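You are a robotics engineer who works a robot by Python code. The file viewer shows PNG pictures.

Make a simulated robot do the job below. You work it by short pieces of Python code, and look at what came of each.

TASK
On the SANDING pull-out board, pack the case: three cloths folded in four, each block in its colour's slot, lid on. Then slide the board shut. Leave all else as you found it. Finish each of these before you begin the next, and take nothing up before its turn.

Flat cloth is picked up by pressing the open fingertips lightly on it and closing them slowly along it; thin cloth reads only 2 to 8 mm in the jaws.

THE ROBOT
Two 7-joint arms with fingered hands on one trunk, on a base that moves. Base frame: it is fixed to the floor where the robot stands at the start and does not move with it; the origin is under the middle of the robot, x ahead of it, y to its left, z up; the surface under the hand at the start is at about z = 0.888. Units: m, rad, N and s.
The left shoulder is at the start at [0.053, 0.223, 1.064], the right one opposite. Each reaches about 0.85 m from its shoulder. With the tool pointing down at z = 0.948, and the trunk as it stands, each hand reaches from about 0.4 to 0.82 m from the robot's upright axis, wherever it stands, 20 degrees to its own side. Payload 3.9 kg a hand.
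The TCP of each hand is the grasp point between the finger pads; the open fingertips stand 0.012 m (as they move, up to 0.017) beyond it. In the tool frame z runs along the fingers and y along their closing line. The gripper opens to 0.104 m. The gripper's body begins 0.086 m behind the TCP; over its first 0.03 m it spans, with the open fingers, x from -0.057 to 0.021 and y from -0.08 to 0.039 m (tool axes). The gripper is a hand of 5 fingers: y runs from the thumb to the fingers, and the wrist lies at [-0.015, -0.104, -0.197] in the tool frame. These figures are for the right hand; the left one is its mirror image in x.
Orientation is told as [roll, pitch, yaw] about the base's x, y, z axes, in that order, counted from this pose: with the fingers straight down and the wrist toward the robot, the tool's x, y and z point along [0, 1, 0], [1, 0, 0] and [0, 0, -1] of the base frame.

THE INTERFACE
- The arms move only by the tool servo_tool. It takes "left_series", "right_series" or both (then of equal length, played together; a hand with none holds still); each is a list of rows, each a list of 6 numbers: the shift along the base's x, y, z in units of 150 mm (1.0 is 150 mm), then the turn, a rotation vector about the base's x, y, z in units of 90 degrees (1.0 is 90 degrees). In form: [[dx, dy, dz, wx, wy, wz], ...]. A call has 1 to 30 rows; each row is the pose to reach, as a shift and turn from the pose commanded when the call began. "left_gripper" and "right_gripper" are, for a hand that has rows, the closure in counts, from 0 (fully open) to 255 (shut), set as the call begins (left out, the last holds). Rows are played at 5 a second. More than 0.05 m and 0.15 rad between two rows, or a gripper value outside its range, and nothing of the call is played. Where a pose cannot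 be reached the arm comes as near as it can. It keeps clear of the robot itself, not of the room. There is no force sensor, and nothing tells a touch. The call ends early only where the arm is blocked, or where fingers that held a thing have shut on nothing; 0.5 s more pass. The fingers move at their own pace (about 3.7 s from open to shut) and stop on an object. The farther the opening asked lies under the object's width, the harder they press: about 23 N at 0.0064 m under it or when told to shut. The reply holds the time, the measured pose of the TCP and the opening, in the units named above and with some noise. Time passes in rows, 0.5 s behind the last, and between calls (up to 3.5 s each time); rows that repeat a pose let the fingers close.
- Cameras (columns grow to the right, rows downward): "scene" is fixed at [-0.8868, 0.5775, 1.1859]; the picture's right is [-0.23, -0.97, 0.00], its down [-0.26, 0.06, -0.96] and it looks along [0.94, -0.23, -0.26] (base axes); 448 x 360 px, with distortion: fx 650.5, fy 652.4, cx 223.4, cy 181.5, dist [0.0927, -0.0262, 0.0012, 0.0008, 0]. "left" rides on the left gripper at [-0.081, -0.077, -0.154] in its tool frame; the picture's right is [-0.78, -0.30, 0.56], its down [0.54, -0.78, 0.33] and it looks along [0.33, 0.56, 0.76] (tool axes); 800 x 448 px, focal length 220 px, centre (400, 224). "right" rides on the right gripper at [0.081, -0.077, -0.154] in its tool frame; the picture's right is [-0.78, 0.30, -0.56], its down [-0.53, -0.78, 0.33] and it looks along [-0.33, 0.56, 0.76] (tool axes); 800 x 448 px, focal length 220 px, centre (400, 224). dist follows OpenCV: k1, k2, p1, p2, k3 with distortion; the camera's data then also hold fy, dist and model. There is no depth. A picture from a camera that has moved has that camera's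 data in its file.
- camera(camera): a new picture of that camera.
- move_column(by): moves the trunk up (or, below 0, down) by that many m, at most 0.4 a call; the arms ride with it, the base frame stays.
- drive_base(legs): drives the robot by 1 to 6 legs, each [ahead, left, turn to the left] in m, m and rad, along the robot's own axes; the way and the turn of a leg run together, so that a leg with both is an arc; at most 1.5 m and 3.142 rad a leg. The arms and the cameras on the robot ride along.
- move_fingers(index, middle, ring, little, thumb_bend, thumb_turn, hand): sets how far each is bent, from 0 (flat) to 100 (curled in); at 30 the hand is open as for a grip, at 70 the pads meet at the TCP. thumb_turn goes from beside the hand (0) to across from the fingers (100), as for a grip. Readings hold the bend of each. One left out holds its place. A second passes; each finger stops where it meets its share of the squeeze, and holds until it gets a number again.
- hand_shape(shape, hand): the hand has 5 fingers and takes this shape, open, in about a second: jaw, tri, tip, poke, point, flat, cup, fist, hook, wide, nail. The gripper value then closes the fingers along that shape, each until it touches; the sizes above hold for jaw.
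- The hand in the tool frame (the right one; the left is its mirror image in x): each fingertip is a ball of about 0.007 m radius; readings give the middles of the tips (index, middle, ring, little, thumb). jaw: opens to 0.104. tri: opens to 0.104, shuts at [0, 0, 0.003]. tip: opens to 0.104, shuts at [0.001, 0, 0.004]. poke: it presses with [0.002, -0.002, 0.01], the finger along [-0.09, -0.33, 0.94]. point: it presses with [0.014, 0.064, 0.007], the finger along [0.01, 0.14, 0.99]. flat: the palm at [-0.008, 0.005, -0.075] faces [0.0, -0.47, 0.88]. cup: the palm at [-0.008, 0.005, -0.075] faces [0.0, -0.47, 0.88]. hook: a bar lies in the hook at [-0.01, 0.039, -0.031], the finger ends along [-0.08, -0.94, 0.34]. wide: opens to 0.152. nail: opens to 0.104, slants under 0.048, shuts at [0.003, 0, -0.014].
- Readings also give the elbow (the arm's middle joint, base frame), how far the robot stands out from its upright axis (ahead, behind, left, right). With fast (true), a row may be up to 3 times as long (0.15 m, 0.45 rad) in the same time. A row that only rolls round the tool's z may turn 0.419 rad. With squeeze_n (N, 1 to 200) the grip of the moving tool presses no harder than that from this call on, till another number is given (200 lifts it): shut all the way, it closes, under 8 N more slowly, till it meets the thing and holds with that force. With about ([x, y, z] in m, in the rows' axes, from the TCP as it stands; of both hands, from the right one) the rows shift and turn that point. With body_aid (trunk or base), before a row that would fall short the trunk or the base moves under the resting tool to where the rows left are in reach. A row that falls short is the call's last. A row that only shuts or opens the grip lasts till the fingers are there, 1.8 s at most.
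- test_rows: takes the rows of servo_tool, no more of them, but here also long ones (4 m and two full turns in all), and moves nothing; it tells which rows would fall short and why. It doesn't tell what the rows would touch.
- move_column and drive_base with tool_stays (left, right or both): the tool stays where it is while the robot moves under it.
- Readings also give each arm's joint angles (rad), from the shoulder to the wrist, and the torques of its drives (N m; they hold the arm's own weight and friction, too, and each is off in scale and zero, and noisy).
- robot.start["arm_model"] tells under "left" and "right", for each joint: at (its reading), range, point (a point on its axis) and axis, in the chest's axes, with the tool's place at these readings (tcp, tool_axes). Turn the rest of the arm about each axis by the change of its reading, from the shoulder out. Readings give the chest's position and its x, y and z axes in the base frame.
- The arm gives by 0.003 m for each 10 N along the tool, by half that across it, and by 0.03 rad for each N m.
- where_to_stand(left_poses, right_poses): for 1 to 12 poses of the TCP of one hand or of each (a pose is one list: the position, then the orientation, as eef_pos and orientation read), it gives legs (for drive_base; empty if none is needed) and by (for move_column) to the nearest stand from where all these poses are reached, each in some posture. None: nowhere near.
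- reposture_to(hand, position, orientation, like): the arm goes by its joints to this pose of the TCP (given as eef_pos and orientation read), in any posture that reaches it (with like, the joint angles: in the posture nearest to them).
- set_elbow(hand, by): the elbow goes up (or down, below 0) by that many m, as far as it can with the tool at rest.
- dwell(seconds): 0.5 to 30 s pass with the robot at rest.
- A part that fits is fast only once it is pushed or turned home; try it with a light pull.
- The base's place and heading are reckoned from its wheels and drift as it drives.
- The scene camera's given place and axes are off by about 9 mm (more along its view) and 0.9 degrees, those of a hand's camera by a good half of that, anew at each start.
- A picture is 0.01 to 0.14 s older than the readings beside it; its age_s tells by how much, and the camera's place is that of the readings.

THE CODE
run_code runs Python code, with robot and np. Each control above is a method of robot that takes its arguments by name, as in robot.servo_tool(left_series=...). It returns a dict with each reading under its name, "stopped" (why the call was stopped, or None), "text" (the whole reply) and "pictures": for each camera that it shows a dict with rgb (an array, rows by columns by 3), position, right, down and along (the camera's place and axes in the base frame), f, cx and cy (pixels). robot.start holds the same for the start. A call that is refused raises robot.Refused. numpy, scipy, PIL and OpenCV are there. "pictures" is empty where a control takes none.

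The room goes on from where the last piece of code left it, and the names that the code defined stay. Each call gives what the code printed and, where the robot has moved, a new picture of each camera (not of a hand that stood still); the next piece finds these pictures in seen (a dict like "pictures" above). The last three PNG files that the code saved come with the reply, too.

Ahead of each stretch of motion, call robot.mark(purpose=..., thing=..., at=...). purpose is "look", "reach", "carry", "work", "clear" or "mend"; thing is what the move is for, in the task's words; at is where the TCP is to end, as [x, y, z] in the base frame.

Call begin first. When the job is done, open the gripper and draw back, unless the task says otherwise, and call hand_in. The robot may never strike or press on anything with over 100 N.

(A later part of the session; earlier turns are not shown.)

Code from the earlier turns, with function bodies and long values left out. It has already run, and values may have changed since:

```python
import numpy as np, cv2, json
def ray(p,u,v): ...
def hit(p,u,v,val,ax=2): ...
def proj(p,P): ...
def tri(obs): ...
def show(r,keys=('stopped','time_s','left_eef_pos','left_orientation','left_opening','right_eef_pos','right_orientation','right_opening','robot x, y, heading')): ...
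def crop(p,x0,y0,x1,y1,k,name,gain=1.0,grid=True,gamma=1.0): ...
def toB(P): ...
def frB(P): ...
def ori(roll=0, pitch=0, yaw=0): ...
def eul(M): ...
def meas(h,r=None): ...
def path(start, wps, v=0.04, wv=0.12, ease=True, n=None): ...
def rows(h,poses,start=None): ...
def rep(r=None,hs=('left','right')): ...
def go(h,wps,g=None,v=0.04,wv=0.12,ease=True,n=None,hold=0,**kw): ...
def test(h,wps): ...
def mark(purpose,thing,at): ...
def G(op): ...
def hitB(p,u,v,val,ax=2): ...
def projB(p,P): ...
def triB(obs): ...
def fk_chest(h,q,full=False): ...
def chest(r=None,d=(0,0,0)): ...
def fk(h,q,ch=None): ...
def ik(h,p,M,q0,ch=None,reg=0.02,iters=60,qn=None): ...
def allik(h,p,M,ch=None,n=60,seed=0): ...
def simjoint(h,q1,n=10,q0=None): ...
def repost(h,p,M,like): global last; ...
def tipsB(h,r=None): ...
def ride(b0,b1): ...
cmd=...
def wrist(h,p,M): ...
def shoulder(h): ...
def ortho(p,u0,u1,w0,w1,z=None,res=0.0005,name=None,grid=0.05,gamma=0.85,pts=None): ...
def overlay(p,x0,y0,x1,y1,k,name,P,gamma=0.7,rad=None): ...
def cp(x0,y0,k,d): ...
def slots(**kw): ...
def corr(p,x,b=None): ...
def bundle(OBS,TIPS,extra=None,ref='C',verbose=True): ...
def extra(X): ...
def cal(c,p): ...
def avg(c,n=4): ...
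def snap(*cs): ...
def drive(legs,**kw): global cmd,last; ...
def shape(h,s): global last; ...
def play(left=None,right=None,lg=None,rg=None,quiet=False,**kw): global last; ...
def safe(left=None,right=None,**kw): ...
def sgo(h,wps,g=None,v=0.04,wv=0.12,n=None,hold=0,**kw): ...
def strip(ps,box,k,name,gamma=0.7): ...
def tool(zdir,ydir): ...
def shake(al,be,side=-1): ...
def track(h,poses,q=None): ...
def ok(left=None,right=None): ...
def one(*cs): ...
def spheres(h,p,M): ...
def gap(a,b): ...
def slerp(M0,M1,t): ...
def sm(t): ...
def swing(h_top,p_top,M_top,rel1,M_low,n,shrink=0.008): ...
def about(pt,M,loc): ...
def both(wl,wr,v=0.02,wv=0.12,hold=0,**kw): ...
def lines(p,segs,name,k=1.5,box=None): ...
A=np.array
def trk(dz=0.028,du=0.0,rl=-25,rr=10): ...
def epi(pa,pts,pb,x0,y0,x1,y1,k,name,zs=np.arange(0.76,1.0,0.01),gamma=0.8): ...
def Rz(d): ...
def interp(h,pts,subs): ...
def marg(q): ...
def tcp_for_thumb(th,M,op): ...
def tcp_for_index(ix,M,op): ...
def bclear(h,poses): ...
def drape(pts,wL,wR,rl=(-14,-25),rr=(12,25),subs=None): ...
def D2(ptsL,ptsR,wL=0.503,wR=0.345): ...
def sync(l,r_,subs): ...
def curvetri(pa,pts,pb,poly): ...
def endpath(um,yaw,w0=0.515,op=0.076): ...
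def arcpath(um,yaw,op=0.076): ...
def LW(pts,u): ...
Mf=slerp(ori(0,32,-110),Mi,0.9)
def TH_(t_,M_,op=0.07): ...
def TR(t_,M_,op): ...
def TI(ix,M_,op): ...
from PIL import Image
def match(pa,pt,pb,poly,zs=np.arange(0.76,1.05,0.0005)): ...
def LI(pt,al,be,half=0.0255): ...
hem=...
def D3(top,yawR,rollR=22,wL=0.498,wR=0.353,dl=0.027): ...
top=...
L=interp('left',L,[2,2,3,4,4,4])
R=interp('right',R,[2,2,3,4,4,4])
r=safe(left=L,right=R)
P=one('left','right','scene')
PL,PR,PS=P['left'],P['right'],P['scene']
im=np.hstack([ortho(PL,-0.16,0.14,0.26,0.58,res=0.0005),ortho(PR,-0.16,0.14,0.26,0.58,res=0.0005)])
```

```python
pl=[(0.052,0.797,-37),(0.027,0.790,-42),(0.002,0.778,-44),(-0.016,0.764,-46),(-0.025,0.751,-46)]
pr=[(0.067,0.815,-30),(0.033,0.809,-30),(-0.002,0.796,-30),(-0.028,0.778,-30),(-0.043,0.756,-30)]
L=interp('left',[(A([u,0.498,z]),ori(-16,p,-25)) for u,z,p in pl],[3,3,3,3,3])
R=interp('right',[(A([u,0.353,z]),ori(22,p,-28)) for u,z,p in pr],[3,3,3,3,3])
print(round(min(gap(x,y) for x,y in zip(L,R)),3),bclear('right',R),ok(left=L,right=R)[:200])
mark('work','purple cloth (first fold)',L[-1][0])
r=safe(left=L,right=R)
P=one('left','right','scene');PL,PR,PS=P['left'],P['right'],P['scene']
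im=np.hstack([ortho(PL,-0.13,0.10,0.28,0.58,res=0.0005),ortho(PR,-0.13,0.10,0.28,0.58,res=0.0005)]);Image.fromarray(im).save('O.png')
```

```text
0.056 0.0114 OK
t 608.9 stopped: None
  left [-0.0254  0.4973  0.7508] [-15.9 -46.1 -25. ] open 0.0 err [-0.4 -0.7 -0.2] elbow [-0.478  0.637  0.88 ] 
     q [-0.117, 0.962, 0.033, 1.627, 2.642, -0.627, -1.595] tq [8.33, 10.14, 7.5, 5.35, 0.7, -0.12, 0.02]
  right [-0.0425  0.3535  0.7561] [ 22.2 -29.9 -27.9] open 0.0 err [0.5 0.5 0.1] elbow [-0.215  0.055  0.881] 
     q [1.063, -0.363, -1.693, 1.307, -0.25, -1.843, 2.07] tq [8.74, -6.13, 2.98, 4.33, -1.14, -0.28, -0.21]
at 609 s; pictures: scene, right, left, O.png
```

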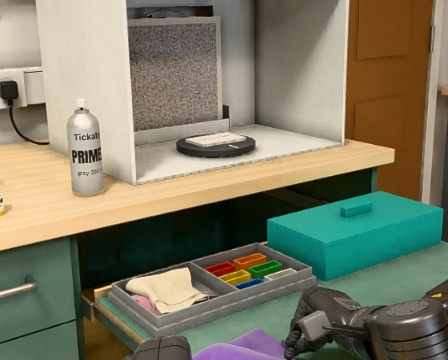

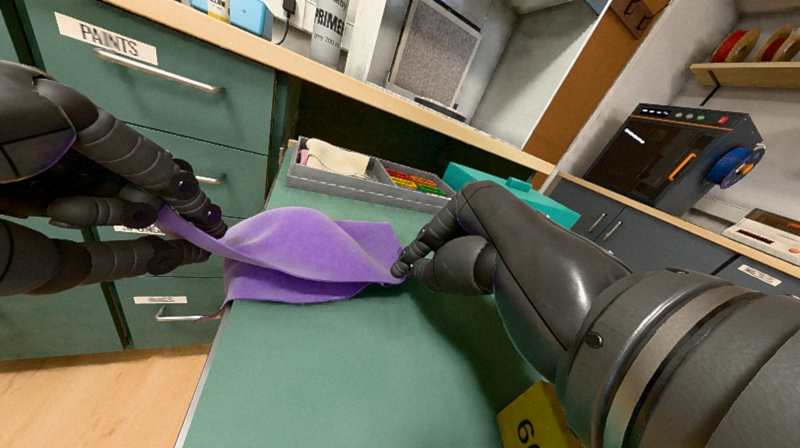

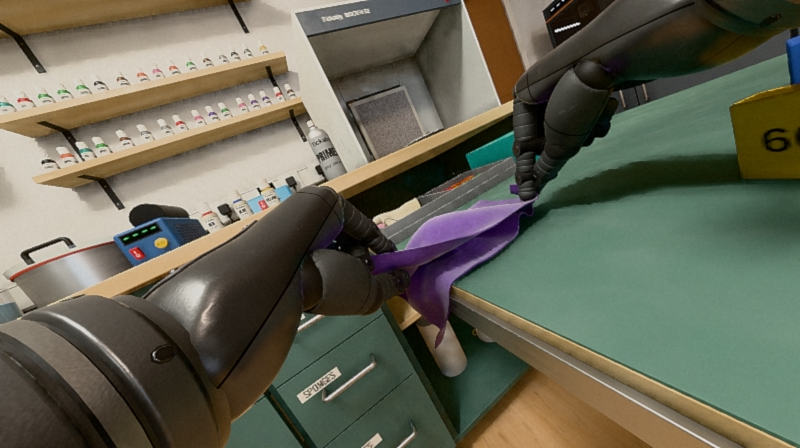

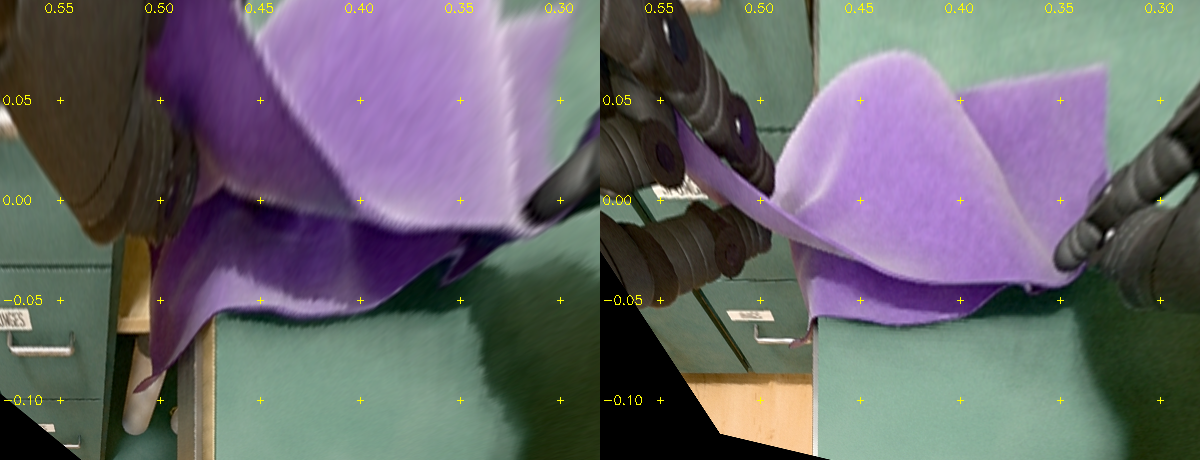

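```python
crop(PL,360,160,580,360,4,'L.png',gamma=0.65)
crop(PR,130,180,450,340,3,'R.png',gamma=0.65)
e=[(157,226),(190,241),(225,256),(260,264),(300,278),(340,280),(385,282),(400,284)]
for pt in [(376,271),(400,267),(420,261),(450,246),(480,230),(510,214),(528,204)]: print('top',pt,match(PL,pt,PR,e,zs=np.arange(0.72,0.82,0.0005)))
e=[(195,322),(218,317),(228,301),(245,298),(300,304),(340,300),(360,290),(372,283),(385,286)]
for pt in [(435,348),(447,320),(450,287),(470,270),(495,254),(515,238),(520,220)]: print('hem',pt,match(PL,pt,PR,e,zs=np.arange(0.68,0.80,0.0005)))
```

```text
top (376, 271) (array([-0.0313,  0.5138,  0.7635]), np.float64(0.3))
top (400, 267) (array([-0.0361,  0.4966,  0.7575]), np.float64(0.4))
top (420, 261) (array([-0.0433,  0.482 ,  0.7555]), np.float64(0.3))
top (450, 246) (array([-0.0522,  0.4578,  0.756 ]), np.float64(0.4))
top (480, 230) (array([-0.0652,  0.4366,  0.759 ]), np.float64(0.3))
top (510, 214) (array([-0.0627,  0.4024,  0.755 ]), np.float64(0.0))
top (528, 204) (array([-0.0608,  0.3788,  0.7525]), np.float64(0.2))
hem (435, 348) (array([-0.0351,  0.5013,  0.68  ]), np.float64(2.1))
hem (447, 320) (array([-0.0569,  0.488 ,  0.7105]), np.float64(0.1))
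hem (450, 287) (array([-0.0572,  0.4746,  0.731 ]), np.float64(2.1))
hem (470, 270) (array([-0.062 ,  0.4561,  0.7355]), np.float64(0.2))
hem (495, 254) (array([-0.0671,  0.4339,  0.737 ]), np.float64(0.0))
hem (515, 238) (array([-0.064 ,  0.4078,  0.736 ]), np.float64(0.0))
hem (520, 220) (array([-0.0783,  0.4112,  0.754 ]), np.float64(0.2))
at 609 s; pictures: L.png, R.png
```

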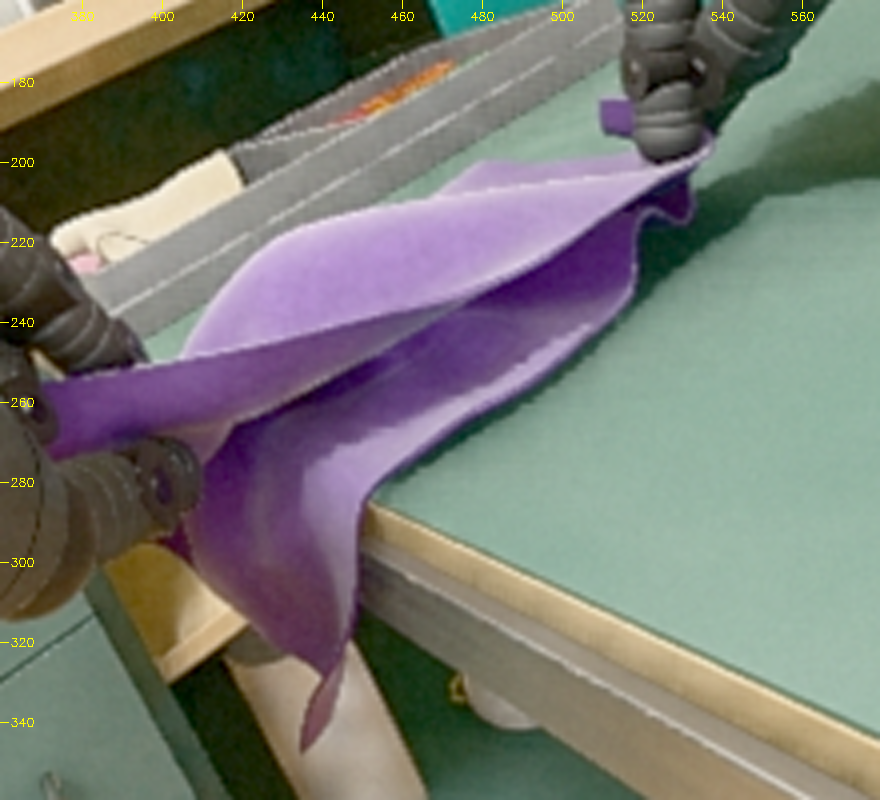

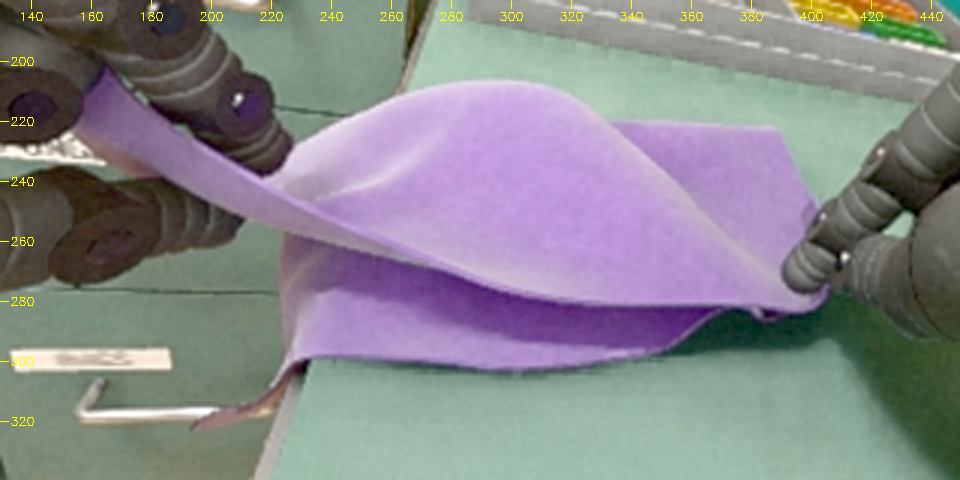

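```python
Mr=ori(22,-30,-28)
R1=interp('right',[(A([-0.038,0.348,0.757]),Mr),(A([-0.028,0.338,0.766]),Mr),(A([-0.024,0.332,0.785]),Mr)],[2,3,2])
mark('clear','purple cloth (first fold)',[-0.03,0.22,0.86])
r=safe(right=R1,rg=G(0.024))
R2=path(cmd['right'],[(A([-0.025,0.30,0.83]),ori(20,-27,-20)),(A([-0.03,0.22,0.87]),ori(10,-15,-5))],0.016,0.1,n=12)
L2=interp('left',[(A([-0.028,0.500,0.751]),ori(-16,-47,-25)),(A([-0.042,0.515,0.753]),ori(-13,-52,-30)),(A([-0.06,0.548,0.755]),ori(-8,-61,-42)),(A([-0.065,0.575,0.755]),ori(-4,-68,-52))],[3,3,3,3])
r=safe(left=L2,right=R2,lg=G(0.076))
P=one('left','right','scene');PL,PR,PS=P['left'],P['right'],P['scene']
im=np.hstack([ortho(PL,-0.13,0.10,0.28,0.58,res=0.0005),ortho(PR,-0.13,0.10,0.28,0.58,res=0.0005)]);Image.fromarray(im).save('O.png')
```

```text
t 610.9 stopped: None
  right [-0.0234  0.3318  0.785 ] [ 22.2 -29.9 -27.9] open 0.0259 err [ 0.6 -0.2  0. ] elbow [-0.213  0.032  0.871] 
     q [1.031, -0.286, -1.552, 1.415, -0.351, -1.834, 1.92] tq [9.39, -5.58, 3.11, 4.13, -1.25, -0.02, -0.11]
t 614.0 stopped: None
  left [-0.0648  0.5743  0.7541] [ -3.4 -67.9 -52.1] open 0.0778 err [ 0.2 -0.7 -0.9] elbow [-0.408  0.586  0.825] 
     q [0.236, 0.714, 0.274, 0.911, 2.496, -1.641, -1.796] tq [10.13, 10.44, 5.24, 6.06, 1.09, -0.14, 0.04]
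  right [-0.0294  0.2202  0.87  ] [  9.9 -14.8  -4.9] open 0.0248 err [0.6 0.2 0. ] elbow [-0.147 -0.108  0.95 ] 
     q [1.342, 0.145, -1.36, 1.997, 0.326, -1.824, 1.616] tq [10.99, -1.6, 3.99, 2.24, -1.11, 0.14, -0.11]
at 614 s; pictures: scene, right, left, O.png
```

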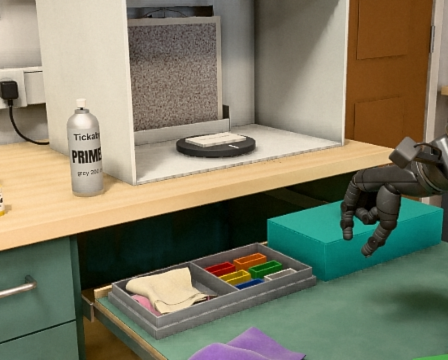

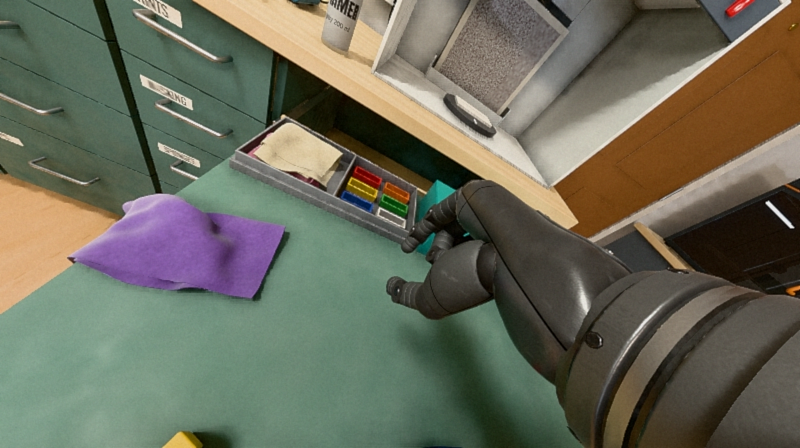

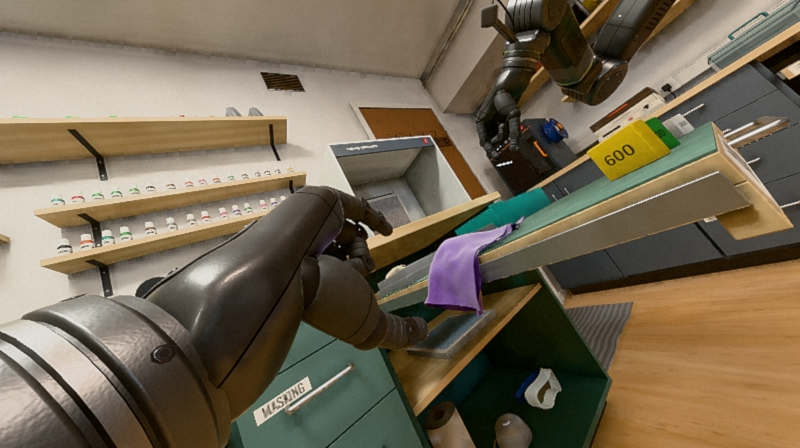

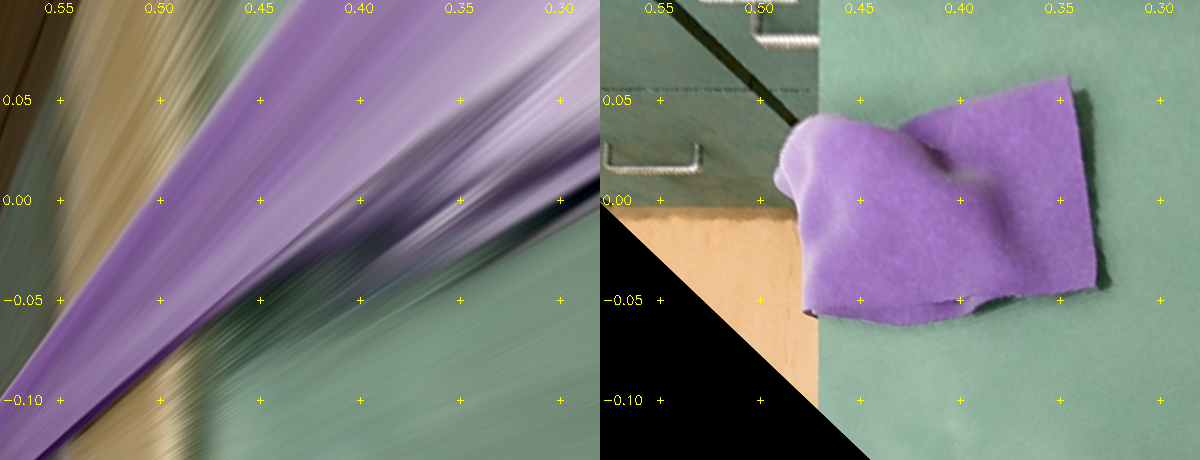

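```python
P=one('left','right','scene');PL,PR,PS=P['left'],P['right'],P['scene']
crop(PL,395,205,535,335,7,'L.png',gamma=0.65)
crop(PR,55,180,305,310,4,'R.png',gamma=0.7)
crop(PS,170,310,330,360,6,'S.png',gamma=0.7)
```

```text
at 614 s; pictures: L.png, R.png, S.png
```

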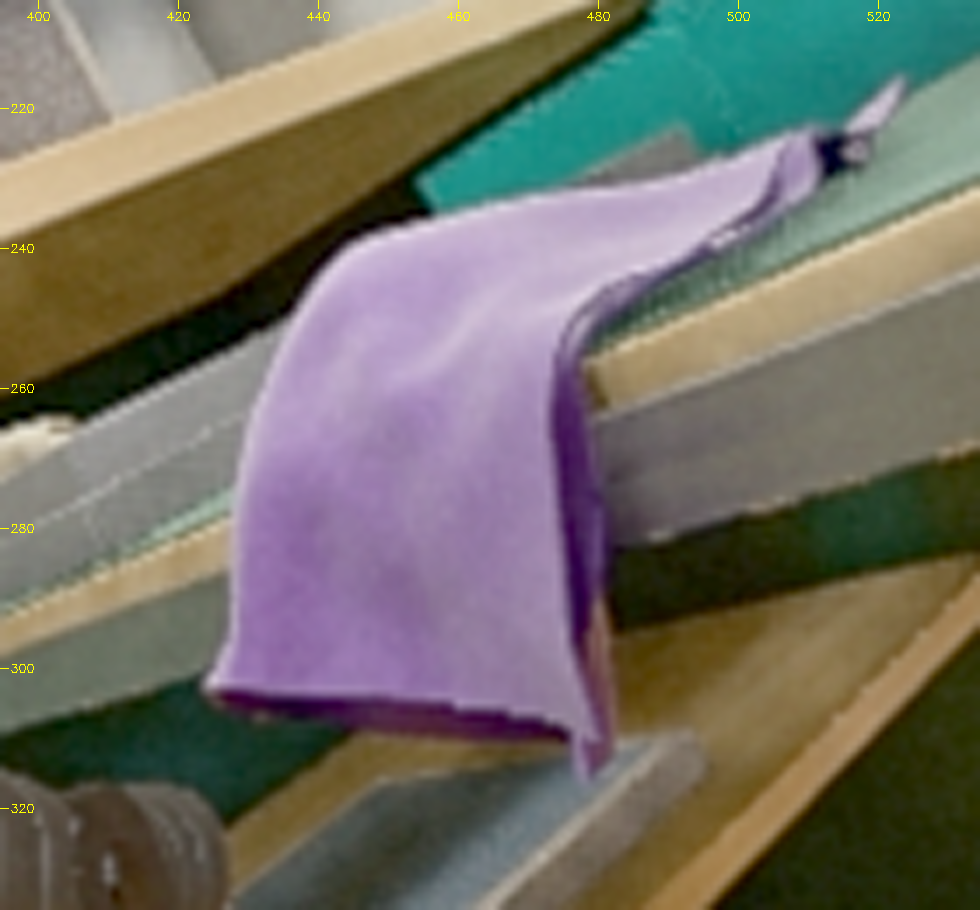

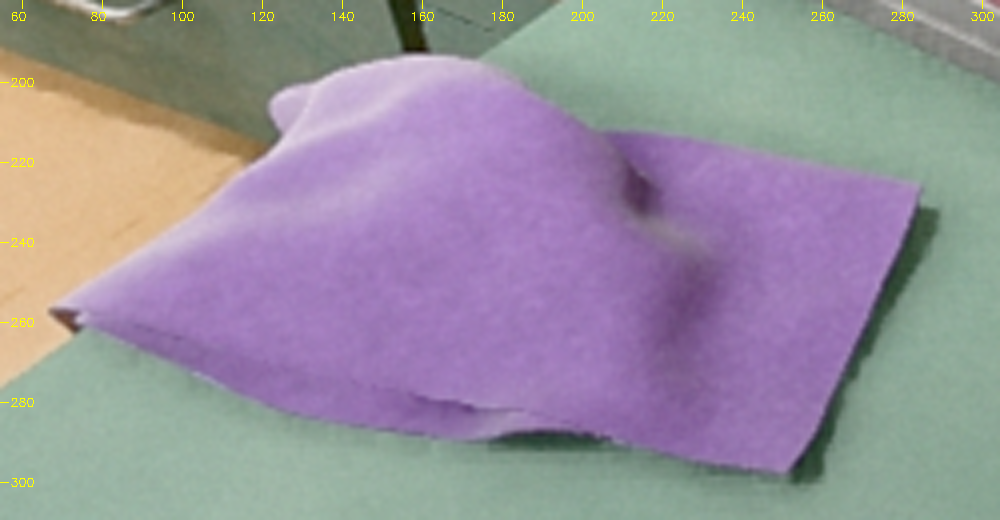

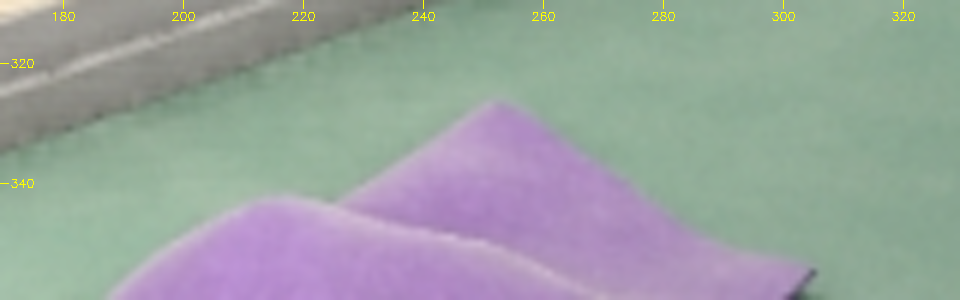

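```python
print('crease end',triB([(PL,424,303),(PR,123,205)]))
print('near end',triB([(PL,478.5,315.5),(PR,67,257.5)]))
print('R far',triB([(PR,284.5,226),(PS,252,326.5)]),'R near',triB([(PR,252,297.5),(PS,305.5,355),(PL,524,215)]))
for w in (0.485,0.495,0.505):
    print(w,[np.round(hitB(PL,*p,w,1),3) for p in [(424,303),(450,303),(450,309),(475,308),(478.5,315.5),(481,311)]])
print('hump',triB([(PR,160,193),(PS,214,342.5)]))
print(tipsB('left')[[0,4]])
```

```text
crease end (array([0.0229, 0.5118, 0.7073]), array([1.4, 1.6]))
near end (array([-0.0444,  0.5078,  0.6831]), array([4.5, 4.1]))
R far (array([0.0508, 0.3435, 0.7463]), array([0.6, 0.6])) R near (array([-0.048 ,  0.33  ,  0.7443]), array([1.2, 1. , 0.6]))
0.485 [array([0.07 , 0.485, 0.701]), array([0.013, 0.485, 0.693]), array([0.019, 0.485, 0.685]), array([-0.025,  0.485,  0.681]), array([-0.023,  0.485,  0.672]), array([-0.031,  0.485,  0.677])]
0.495 [array([0.053, 0.495, 0.704]), array([-0.001,  0.495,  0.696]), array([0.005, 0.495, 0.689]), array([-0.036,  0.495,  0.685]), array([-0.035,  0.495,  0.676]), array([-0.042,  0.495,  0.681])]
0.505 [array([0.037, 0.505, 0.706]), array([-0.014,  0.505,  0.699]), array([-0.009,  0.505,  0.692]), array([-0.047,  0.505,  0.688]), array([-0.046,  0.505,  0.68 ]), array([-0.053,  0.505,  0.684])]
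hump (array([0.0011, 0.4436, 0.7807]), array([5.2, 4. ]))
[[-0.0524  0.5578  0.7945]
 [-0.0745  0.5858  0.7101]]
at 614 s; pictures: none, as the robot has not moved
```

```python
um=-0.014;yaw=-57;op=0.076
th=[((um,0.520,0.663),-82),((um,0.470,0.663),-82),((um,0.470,0.683),-82)]
E=[(tcp_for_thumb(A(t_),ori(0,p_,yaw),op),ori(0,p_,yaw)) for t_,p_ in th]
L=interp('left',E+arcpath(um,yaw),[7,6,3,2,2,1,2,2])
print(len(L),ok(left=L))
mark('reach','purple cloth (end of the strip)',L[-1][0])
r=safe(left=L)
P=one('left','right','scene');PL,PR,PS=P['left'],P['right'],P['scene']
crop(PL,340,180,560,360,4,'L.png',gamma=0.65)
crop(PR,20,130,305,310,4,'R.png',gamma=0.7)
print(tipsB('left')[[0,4]])
```

```text
25 left hand would fall short: row 7, 8 (row 7: joint 6 at its end (1 is at the shoulder); short by 0.011 m and 0.035 rad; another posture of the arm reaches the last pose; with body_aid the robot looks for a place from which the row
Traceback (most recent call last):
  File "code311", line 7, in <module>
    r=safe(left=L)
  File "code36", line 30, in safe
    if 'short' in t['text']: raise RuntimeError(t['text'].split('fingertips')[0])
                             ^^^^^^^^^^^^^^^^^^^^^^^^^^^^^^^^^^^^^^^^^^^^^^^^^^^^
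RuntimeError: left hand would fall short: row 7, 8 (row 7: joint 6 at its end (1 is at the shoulder); short by 0.011 m and 0.035 rad; another posture of the arm reaches the last pose; with body_aid the robot looks for a place from which the rows are in reach)
left
at 614 s; pictures: scene
```

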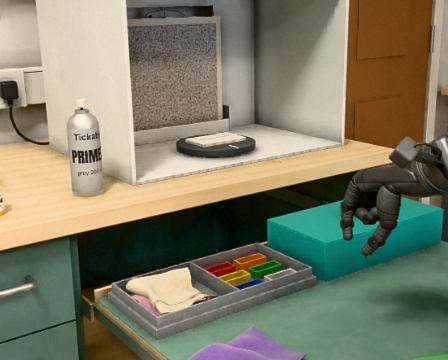

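```python
def mk(um,yaw,p0,z0,w0):
    th=[((um,w0,z0),p0),((um,0.470,z0),p0),((um,0.470,0.683),p0)]
    E=[(tcp_for_thumb(A(t_),ori(0,p_,yaw),op),ori(0,p_,yaw)) for t_,p_ in th]
    return interp('left',E+arcpath(um,yaw),[7,6,3,2,2,1,2,2])
for args in [(-0.014,-57,-82,0.666,0.515),(-0.014,-54,-82,0.664,0.518),(-0.014,-57,-79,0.664,0.518),(-0.014,-54,-80,0.664,0.518),(-0.018,-57,-82,0.665,0.515),(-0.014,-60,-82,0.664,0.518),(-0.014,-57,-85,0.664,0.518)]:
    L=mk(*args);print(args,ok(left=L)[:120])
```

```text
(-0.014, -57, -82, 0.666, 0.515) left hand would fall short: row 7 (row 7: the arm is stretched; short by 0.005 m and 0.017 rad; another posture of the a
(-0.014, -54, -82, 0.664, 0.518) OK
(-0.014, -57, -79, 0.664, 0.518) OK
(-0.014, -54, -80, 0.664, 0.518) OK
(-0.018, -57, -82, 0.665, 0.515) OK
(-0.014, -60, -82, 0.664, 0.518) left hand would fall short: row 6, 7, 8, 9 (row 6: joint 6 at its end (1 is at the shoulder); short by 0.005 m and 0.017
(-0.014, -57, -85, 0.664, 0.518) left hand would fall short: row 6, 7, 8, 9 (row 6: joint 6 at its end (1 is at the shoulder); short by 0.004 m and 0.017
at 614 s; pictures: scene
```

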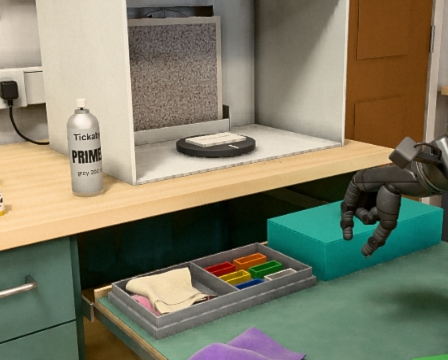

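```python
um=-0.016;yaw=-55
th=[((um,0.518,0.664),-81),((um,0.470,0.664),-81),((um,0.470,0.683),-81)]
E=[(tcp_for_thumb(A(t_),ori(0,p_,yaw),0.094),ori(0,p_,yaw)) for t_,p_ in th]
th2=[((um,0.484,0.690),-79,0.085),((um,0.499,0.702),-75,0.074),((um,0.506,0.714),-71,0.068),((um,0.505,0.732),-66,0.057),((um,0.497,0.744),-62,0.05)]
E2=[(tcp_for_thumb(A(t_),ori(0,p_,yaw),o_),ori(0,p_,yaw)) for t_,p_,o_ in th2]
L=interp('left',E+E2,[7,6,3,2,2,1,2,2])
print(len(L),ok(left=L))
mark('reach','purple cloth (end of the strip)',L[-1][0])
r=safe(left=L[:16],lg=G(0.094))
r=safe(left=L[16:],lg=G(0.05))
P=one('left','right','scene');PL,PR,PS=P['left'],P['right'],P['scene']
crop(PL,340,180,560,360,4,'L.png',gamma=0.65)
crop(PR,20,130,305,310,4,'R.png',gamma=0.7)
print(tipsB('left')[[0,4]])
```

```text
25 OK
t 617.9 stopped: None
  left [-0.0126  0.465   0.737 ] [ -0.  -81.  -54.7] open 0.0953 err [ 0.2 -0.5 -0.3] elbow [-0.371  0.515  0.783] 
     q [0.353, 0.454, 0.209, 0.892, 2.492, -1.593, -1.941] tq [13.4, 6.56, 3.51, 7.18, 0.87, -0.24, 0.0]
t 620.3 stopped: None
  left [-0.009   0.4861  0.7735] [  0.1 -62.3 -55.1] open 0.0502 err [-0.3 -0.5 -0.6] elbow [-0.407  0.569  0.81 ] 
     q [0.234, 0.651, 0.182, 1.258, 2.374, -1.299, -1.684] tq [12.9, 8.47, 5.57, 6.59, 1.07, -0.14, -0.06]
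[[ 0.0014  0.471   0.8002]
 [-0.0167  0.4963  0.7428]]
at 620 s; pictures: scene, left, L.png, R.png
```

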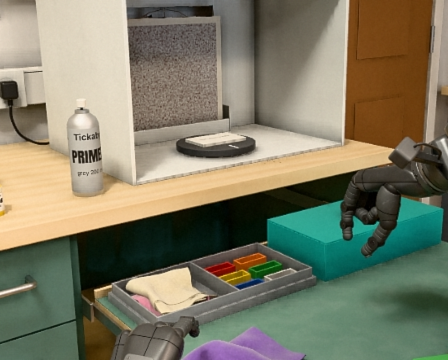

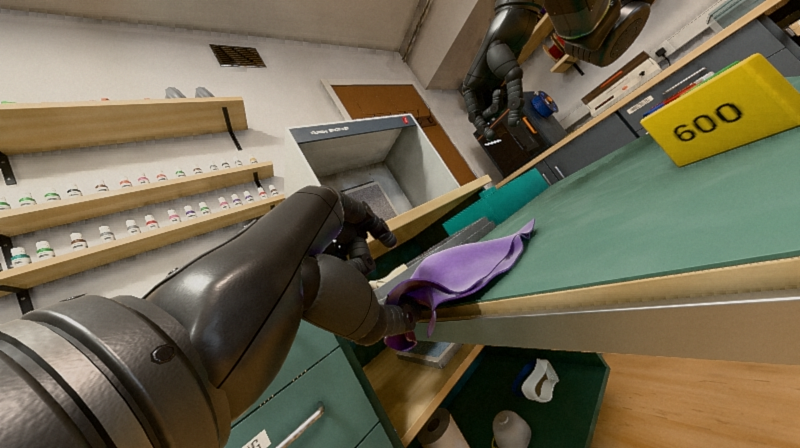

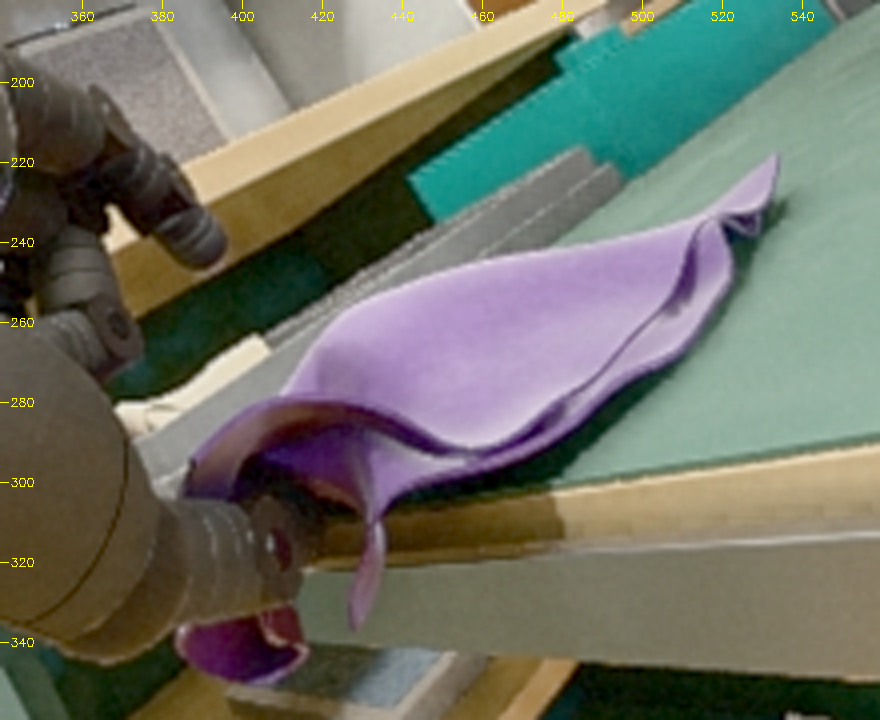

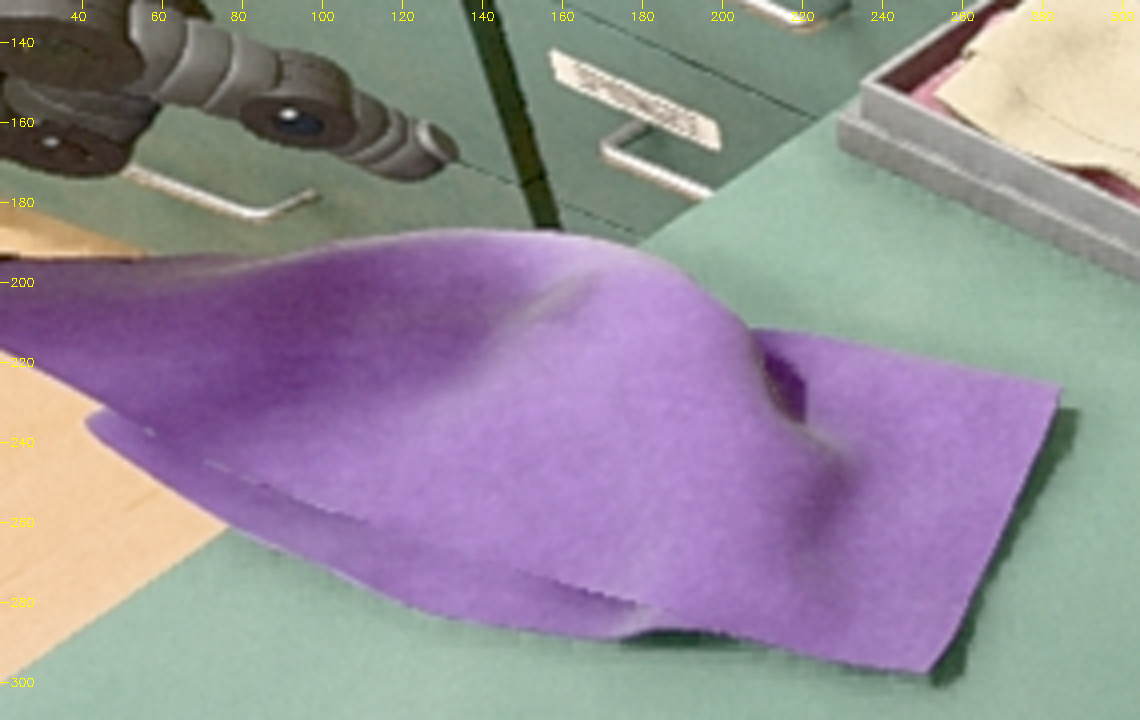

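```python
M=ori(0,-62,yaw)
ops=[0.047,0.042,0.036,0.030,0.025,0.019,0.014,0.009,0.006,0.005,0.005]
L=[(tcp_for_thumb(A([um,0.496,0.745]),M,o_),M) for o_ in ops]
mark('reach','purple cloth (end of the strip)',L[-1][0])
r=safe(left=L,lg=255,squeeze_n=14)
P=one('left','right');PL,PR=P['left'],P['right']
crop(PL,340,200,560,360,4,'L.png',gamma=0.65)
crop(PR,0,130,305,310,4,'R.png',gamma=0.7)
print(r['left_fingertips'][0],r['left_fingertips'][4],r['left_bend'])
```

```text
t 624.6 stopped: None
  left [-0.0147  0.493   0.7549] [  0.2 -62.3 -55.2] open 0.0 err [ 0.1 -1.3 -0.3] elbow [-0.406  0.566  0.807] 
     q [0.237, 0.639, 0.185, 1.189, 2.372, -1.351, -1.731] tq [12.43, 8.93, 5.19, 6.97, 1.01, -0.08, 0.07]
[-0.0013, 0.006, 0.0045] [0.0005, -0.0093, 0.0035] [67.0, 100.0, 100.0, 100.0, 70.0, 100.0]
at 625 s; pictures: scene, left, L.png, R.png
```

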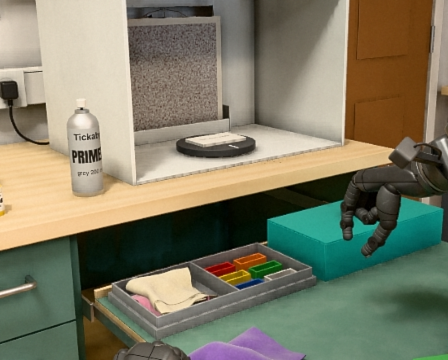

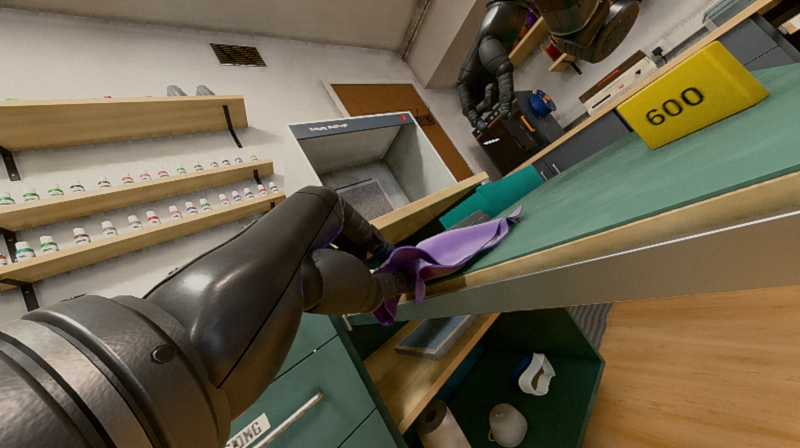

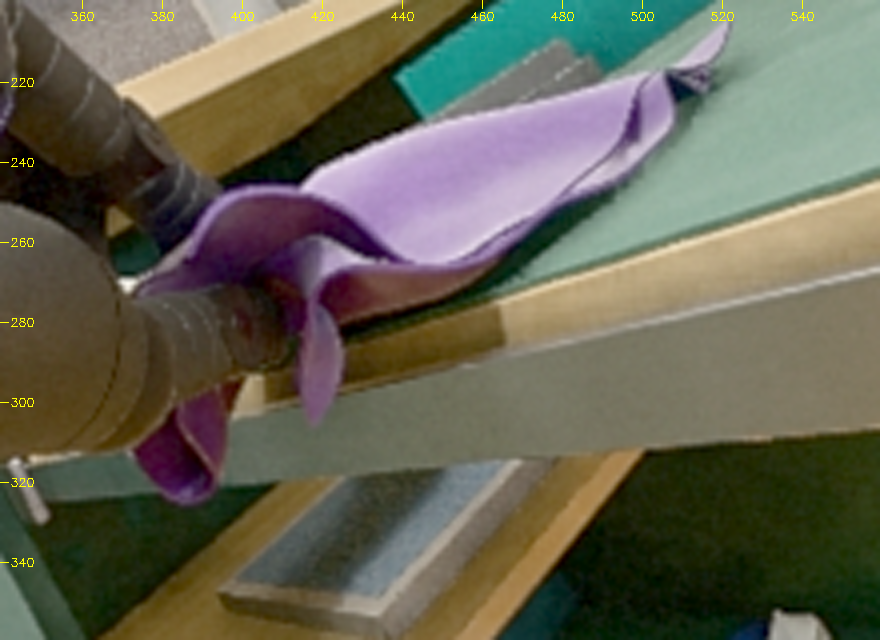

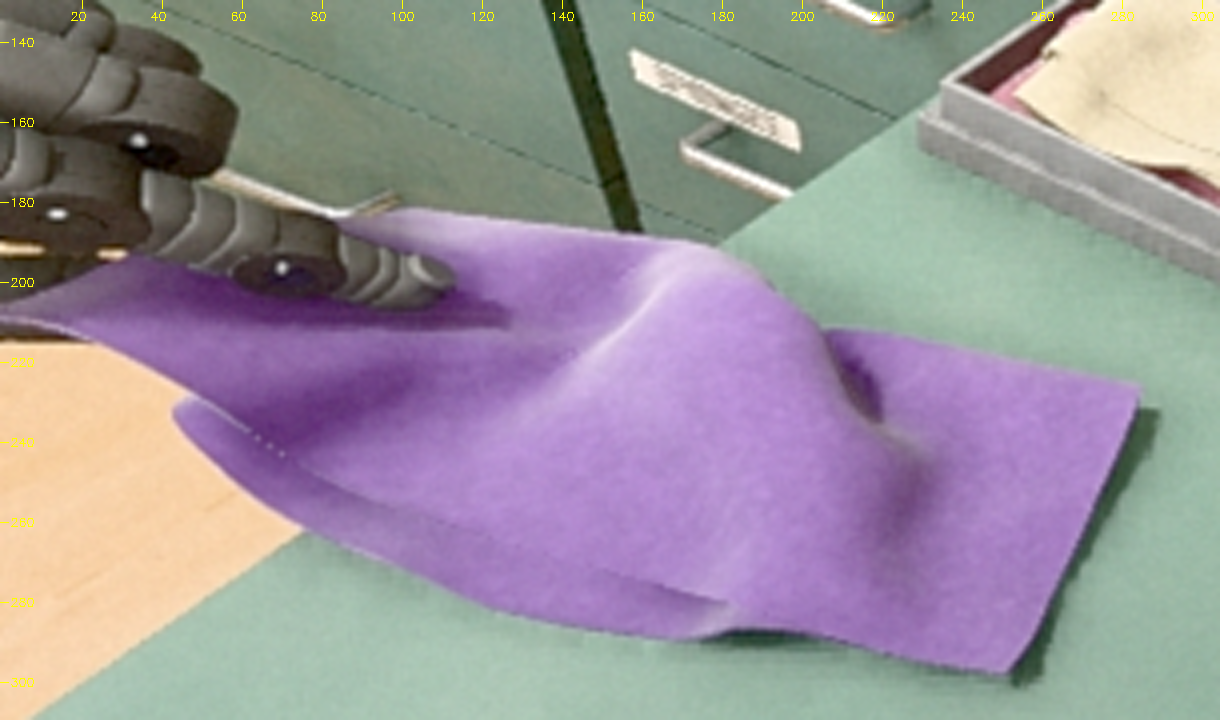

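```python
L=interp('left',LW([(0.520,0.772,-58,-57),(0.553,0.798,-44,-60)],-0.013),[4,5])
mark('work','purple cloth (second fold)',L[-1][0])
r=safe(left=L)
P=one('left','right');PL,PR=P['left'],P['right']
crop(PL,340,200,600,380,4,'L.png',gamma=0.65)
im=np.hstack([ortho(PL,-0.13,0.10,0.28,0.58,res=0.0005,z=0.74),ortho(PR,-0.13,0.10,0.28,0.58,res=0.0005,z=0.74)]);Image.fromarray(im).save('O.png')
print(r['left_fingertips'][0],r['left_fingertips'][4],r['left_bend'])
```

```text
t 627.2 stopped: None
  left [-0.0128  0.5526  0.7972] [ -0.1 -44.1 -59.7] open 0.0 err [ 0.2 -0.4 -0.8] elbow [-0.388  0.627  0.875] 
     q [0.356, 0.908, 0.077, 1.189, 2.26, -1.391, -1.52] tq [13.16, 10.85, 6.91, 5.7, 1.16, 0.1, -0.06]
[-0.0013, 0.006, 0.0045] [0.0001, -0.0086, 0.0042] [67.0, 100.0, 100.0, 100.0, 70.0, 100.0]
at 627 s; pictures: scene, left, L.png, O.png
```

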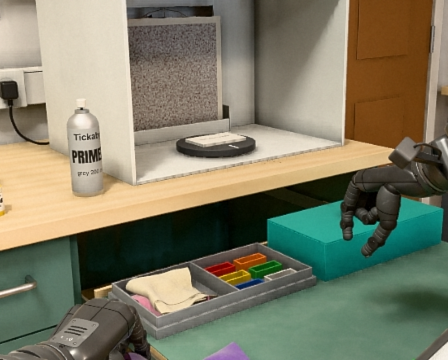

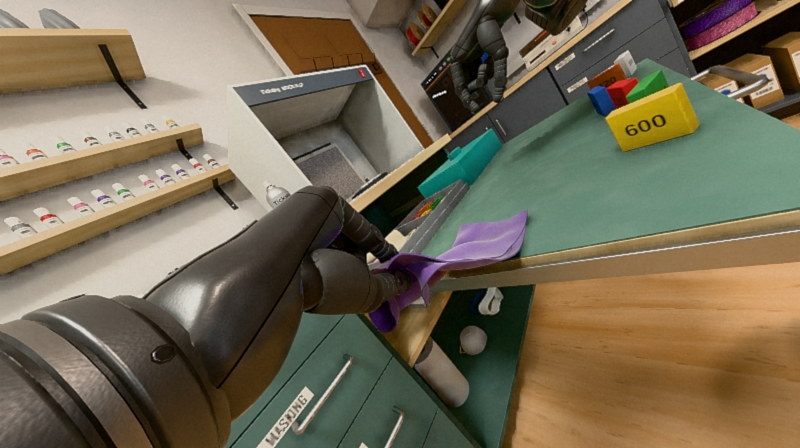

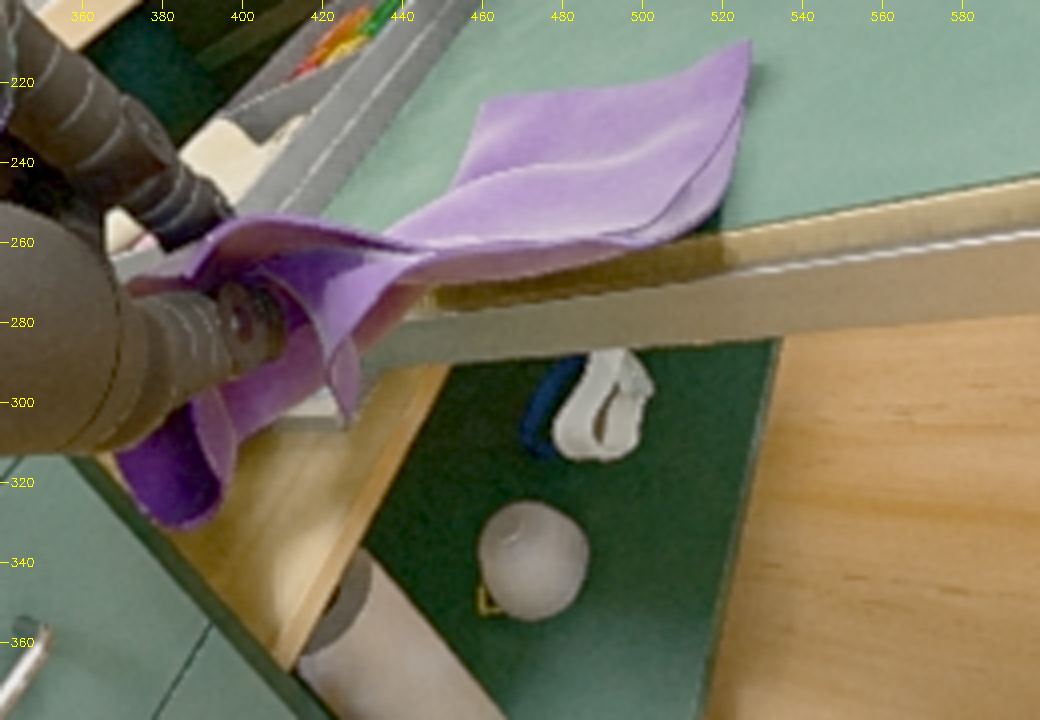

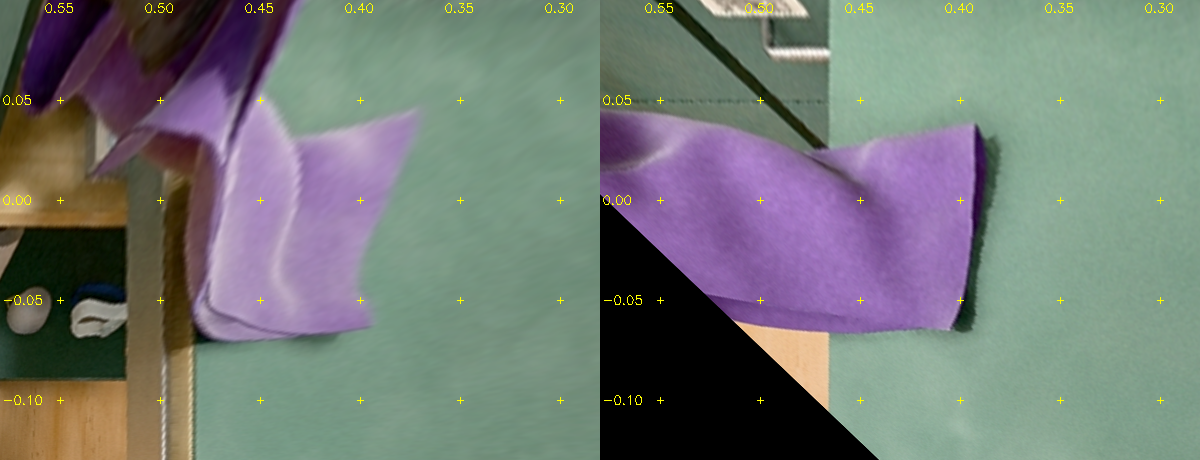

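```python
print(eul(Mf))
u_=-0.013
pts=LW([(0.537,0.813,-22,-66),(0.511,0.819,3,-88),(0.483,0.808,18,-110)],u_)
Mm=slerp(pts[-1][1],Mf,0.5)
pts+=[(A([u_,0.456,0.791]),Mm),(A([u_,0.431,0.766]),Mf)]
L=interp('left',pts,[4,5,5,5,5])
print(round(min(gap(x,cmd['right']) for x in L),3),ok(left=L)[:200])
mark('work','purple cloth (second fold)',L[-1][0])
r=safe(left=L)
P=one('left','right','scene');PL,PR,PS=P['left'],P['right'],P['scene']
crop(PL,280,180,560,400,4,'L.png',gamma=0.65)
crop(PR,0,130,305,310,4,'R.png',gamma=0.7)
im=np.hstack([ortho(PL,-0.13,0.10,0.32,0.58,res=0.0005,z=0.74),ortho(PR,-0.13,0.10,0.32,0.58,res=0.0005,z=0.74)]);Image.fromarray(im).save('O.png')
```

```text
[ 38.8553  42.3629 -74.3197]
0.023 OK
t 636.1 stopped: None
  left [-0.0131  0.4298  0.7655] [ 38.9  42.3 -74.7] open 0.0 err [-0.1 -1.2 -0.5] elbow [-0.291  0.61   0.912] 
     q [0.895, 0.885, -0.941, 2.086, 0.623, -1.553, -0.787] tq [17.88, 3.57, 7.39, 3.66, -0.49, 0.13, 0.07]
at 636 s; pictures: scene, left, L.png, R.png, O.png
```

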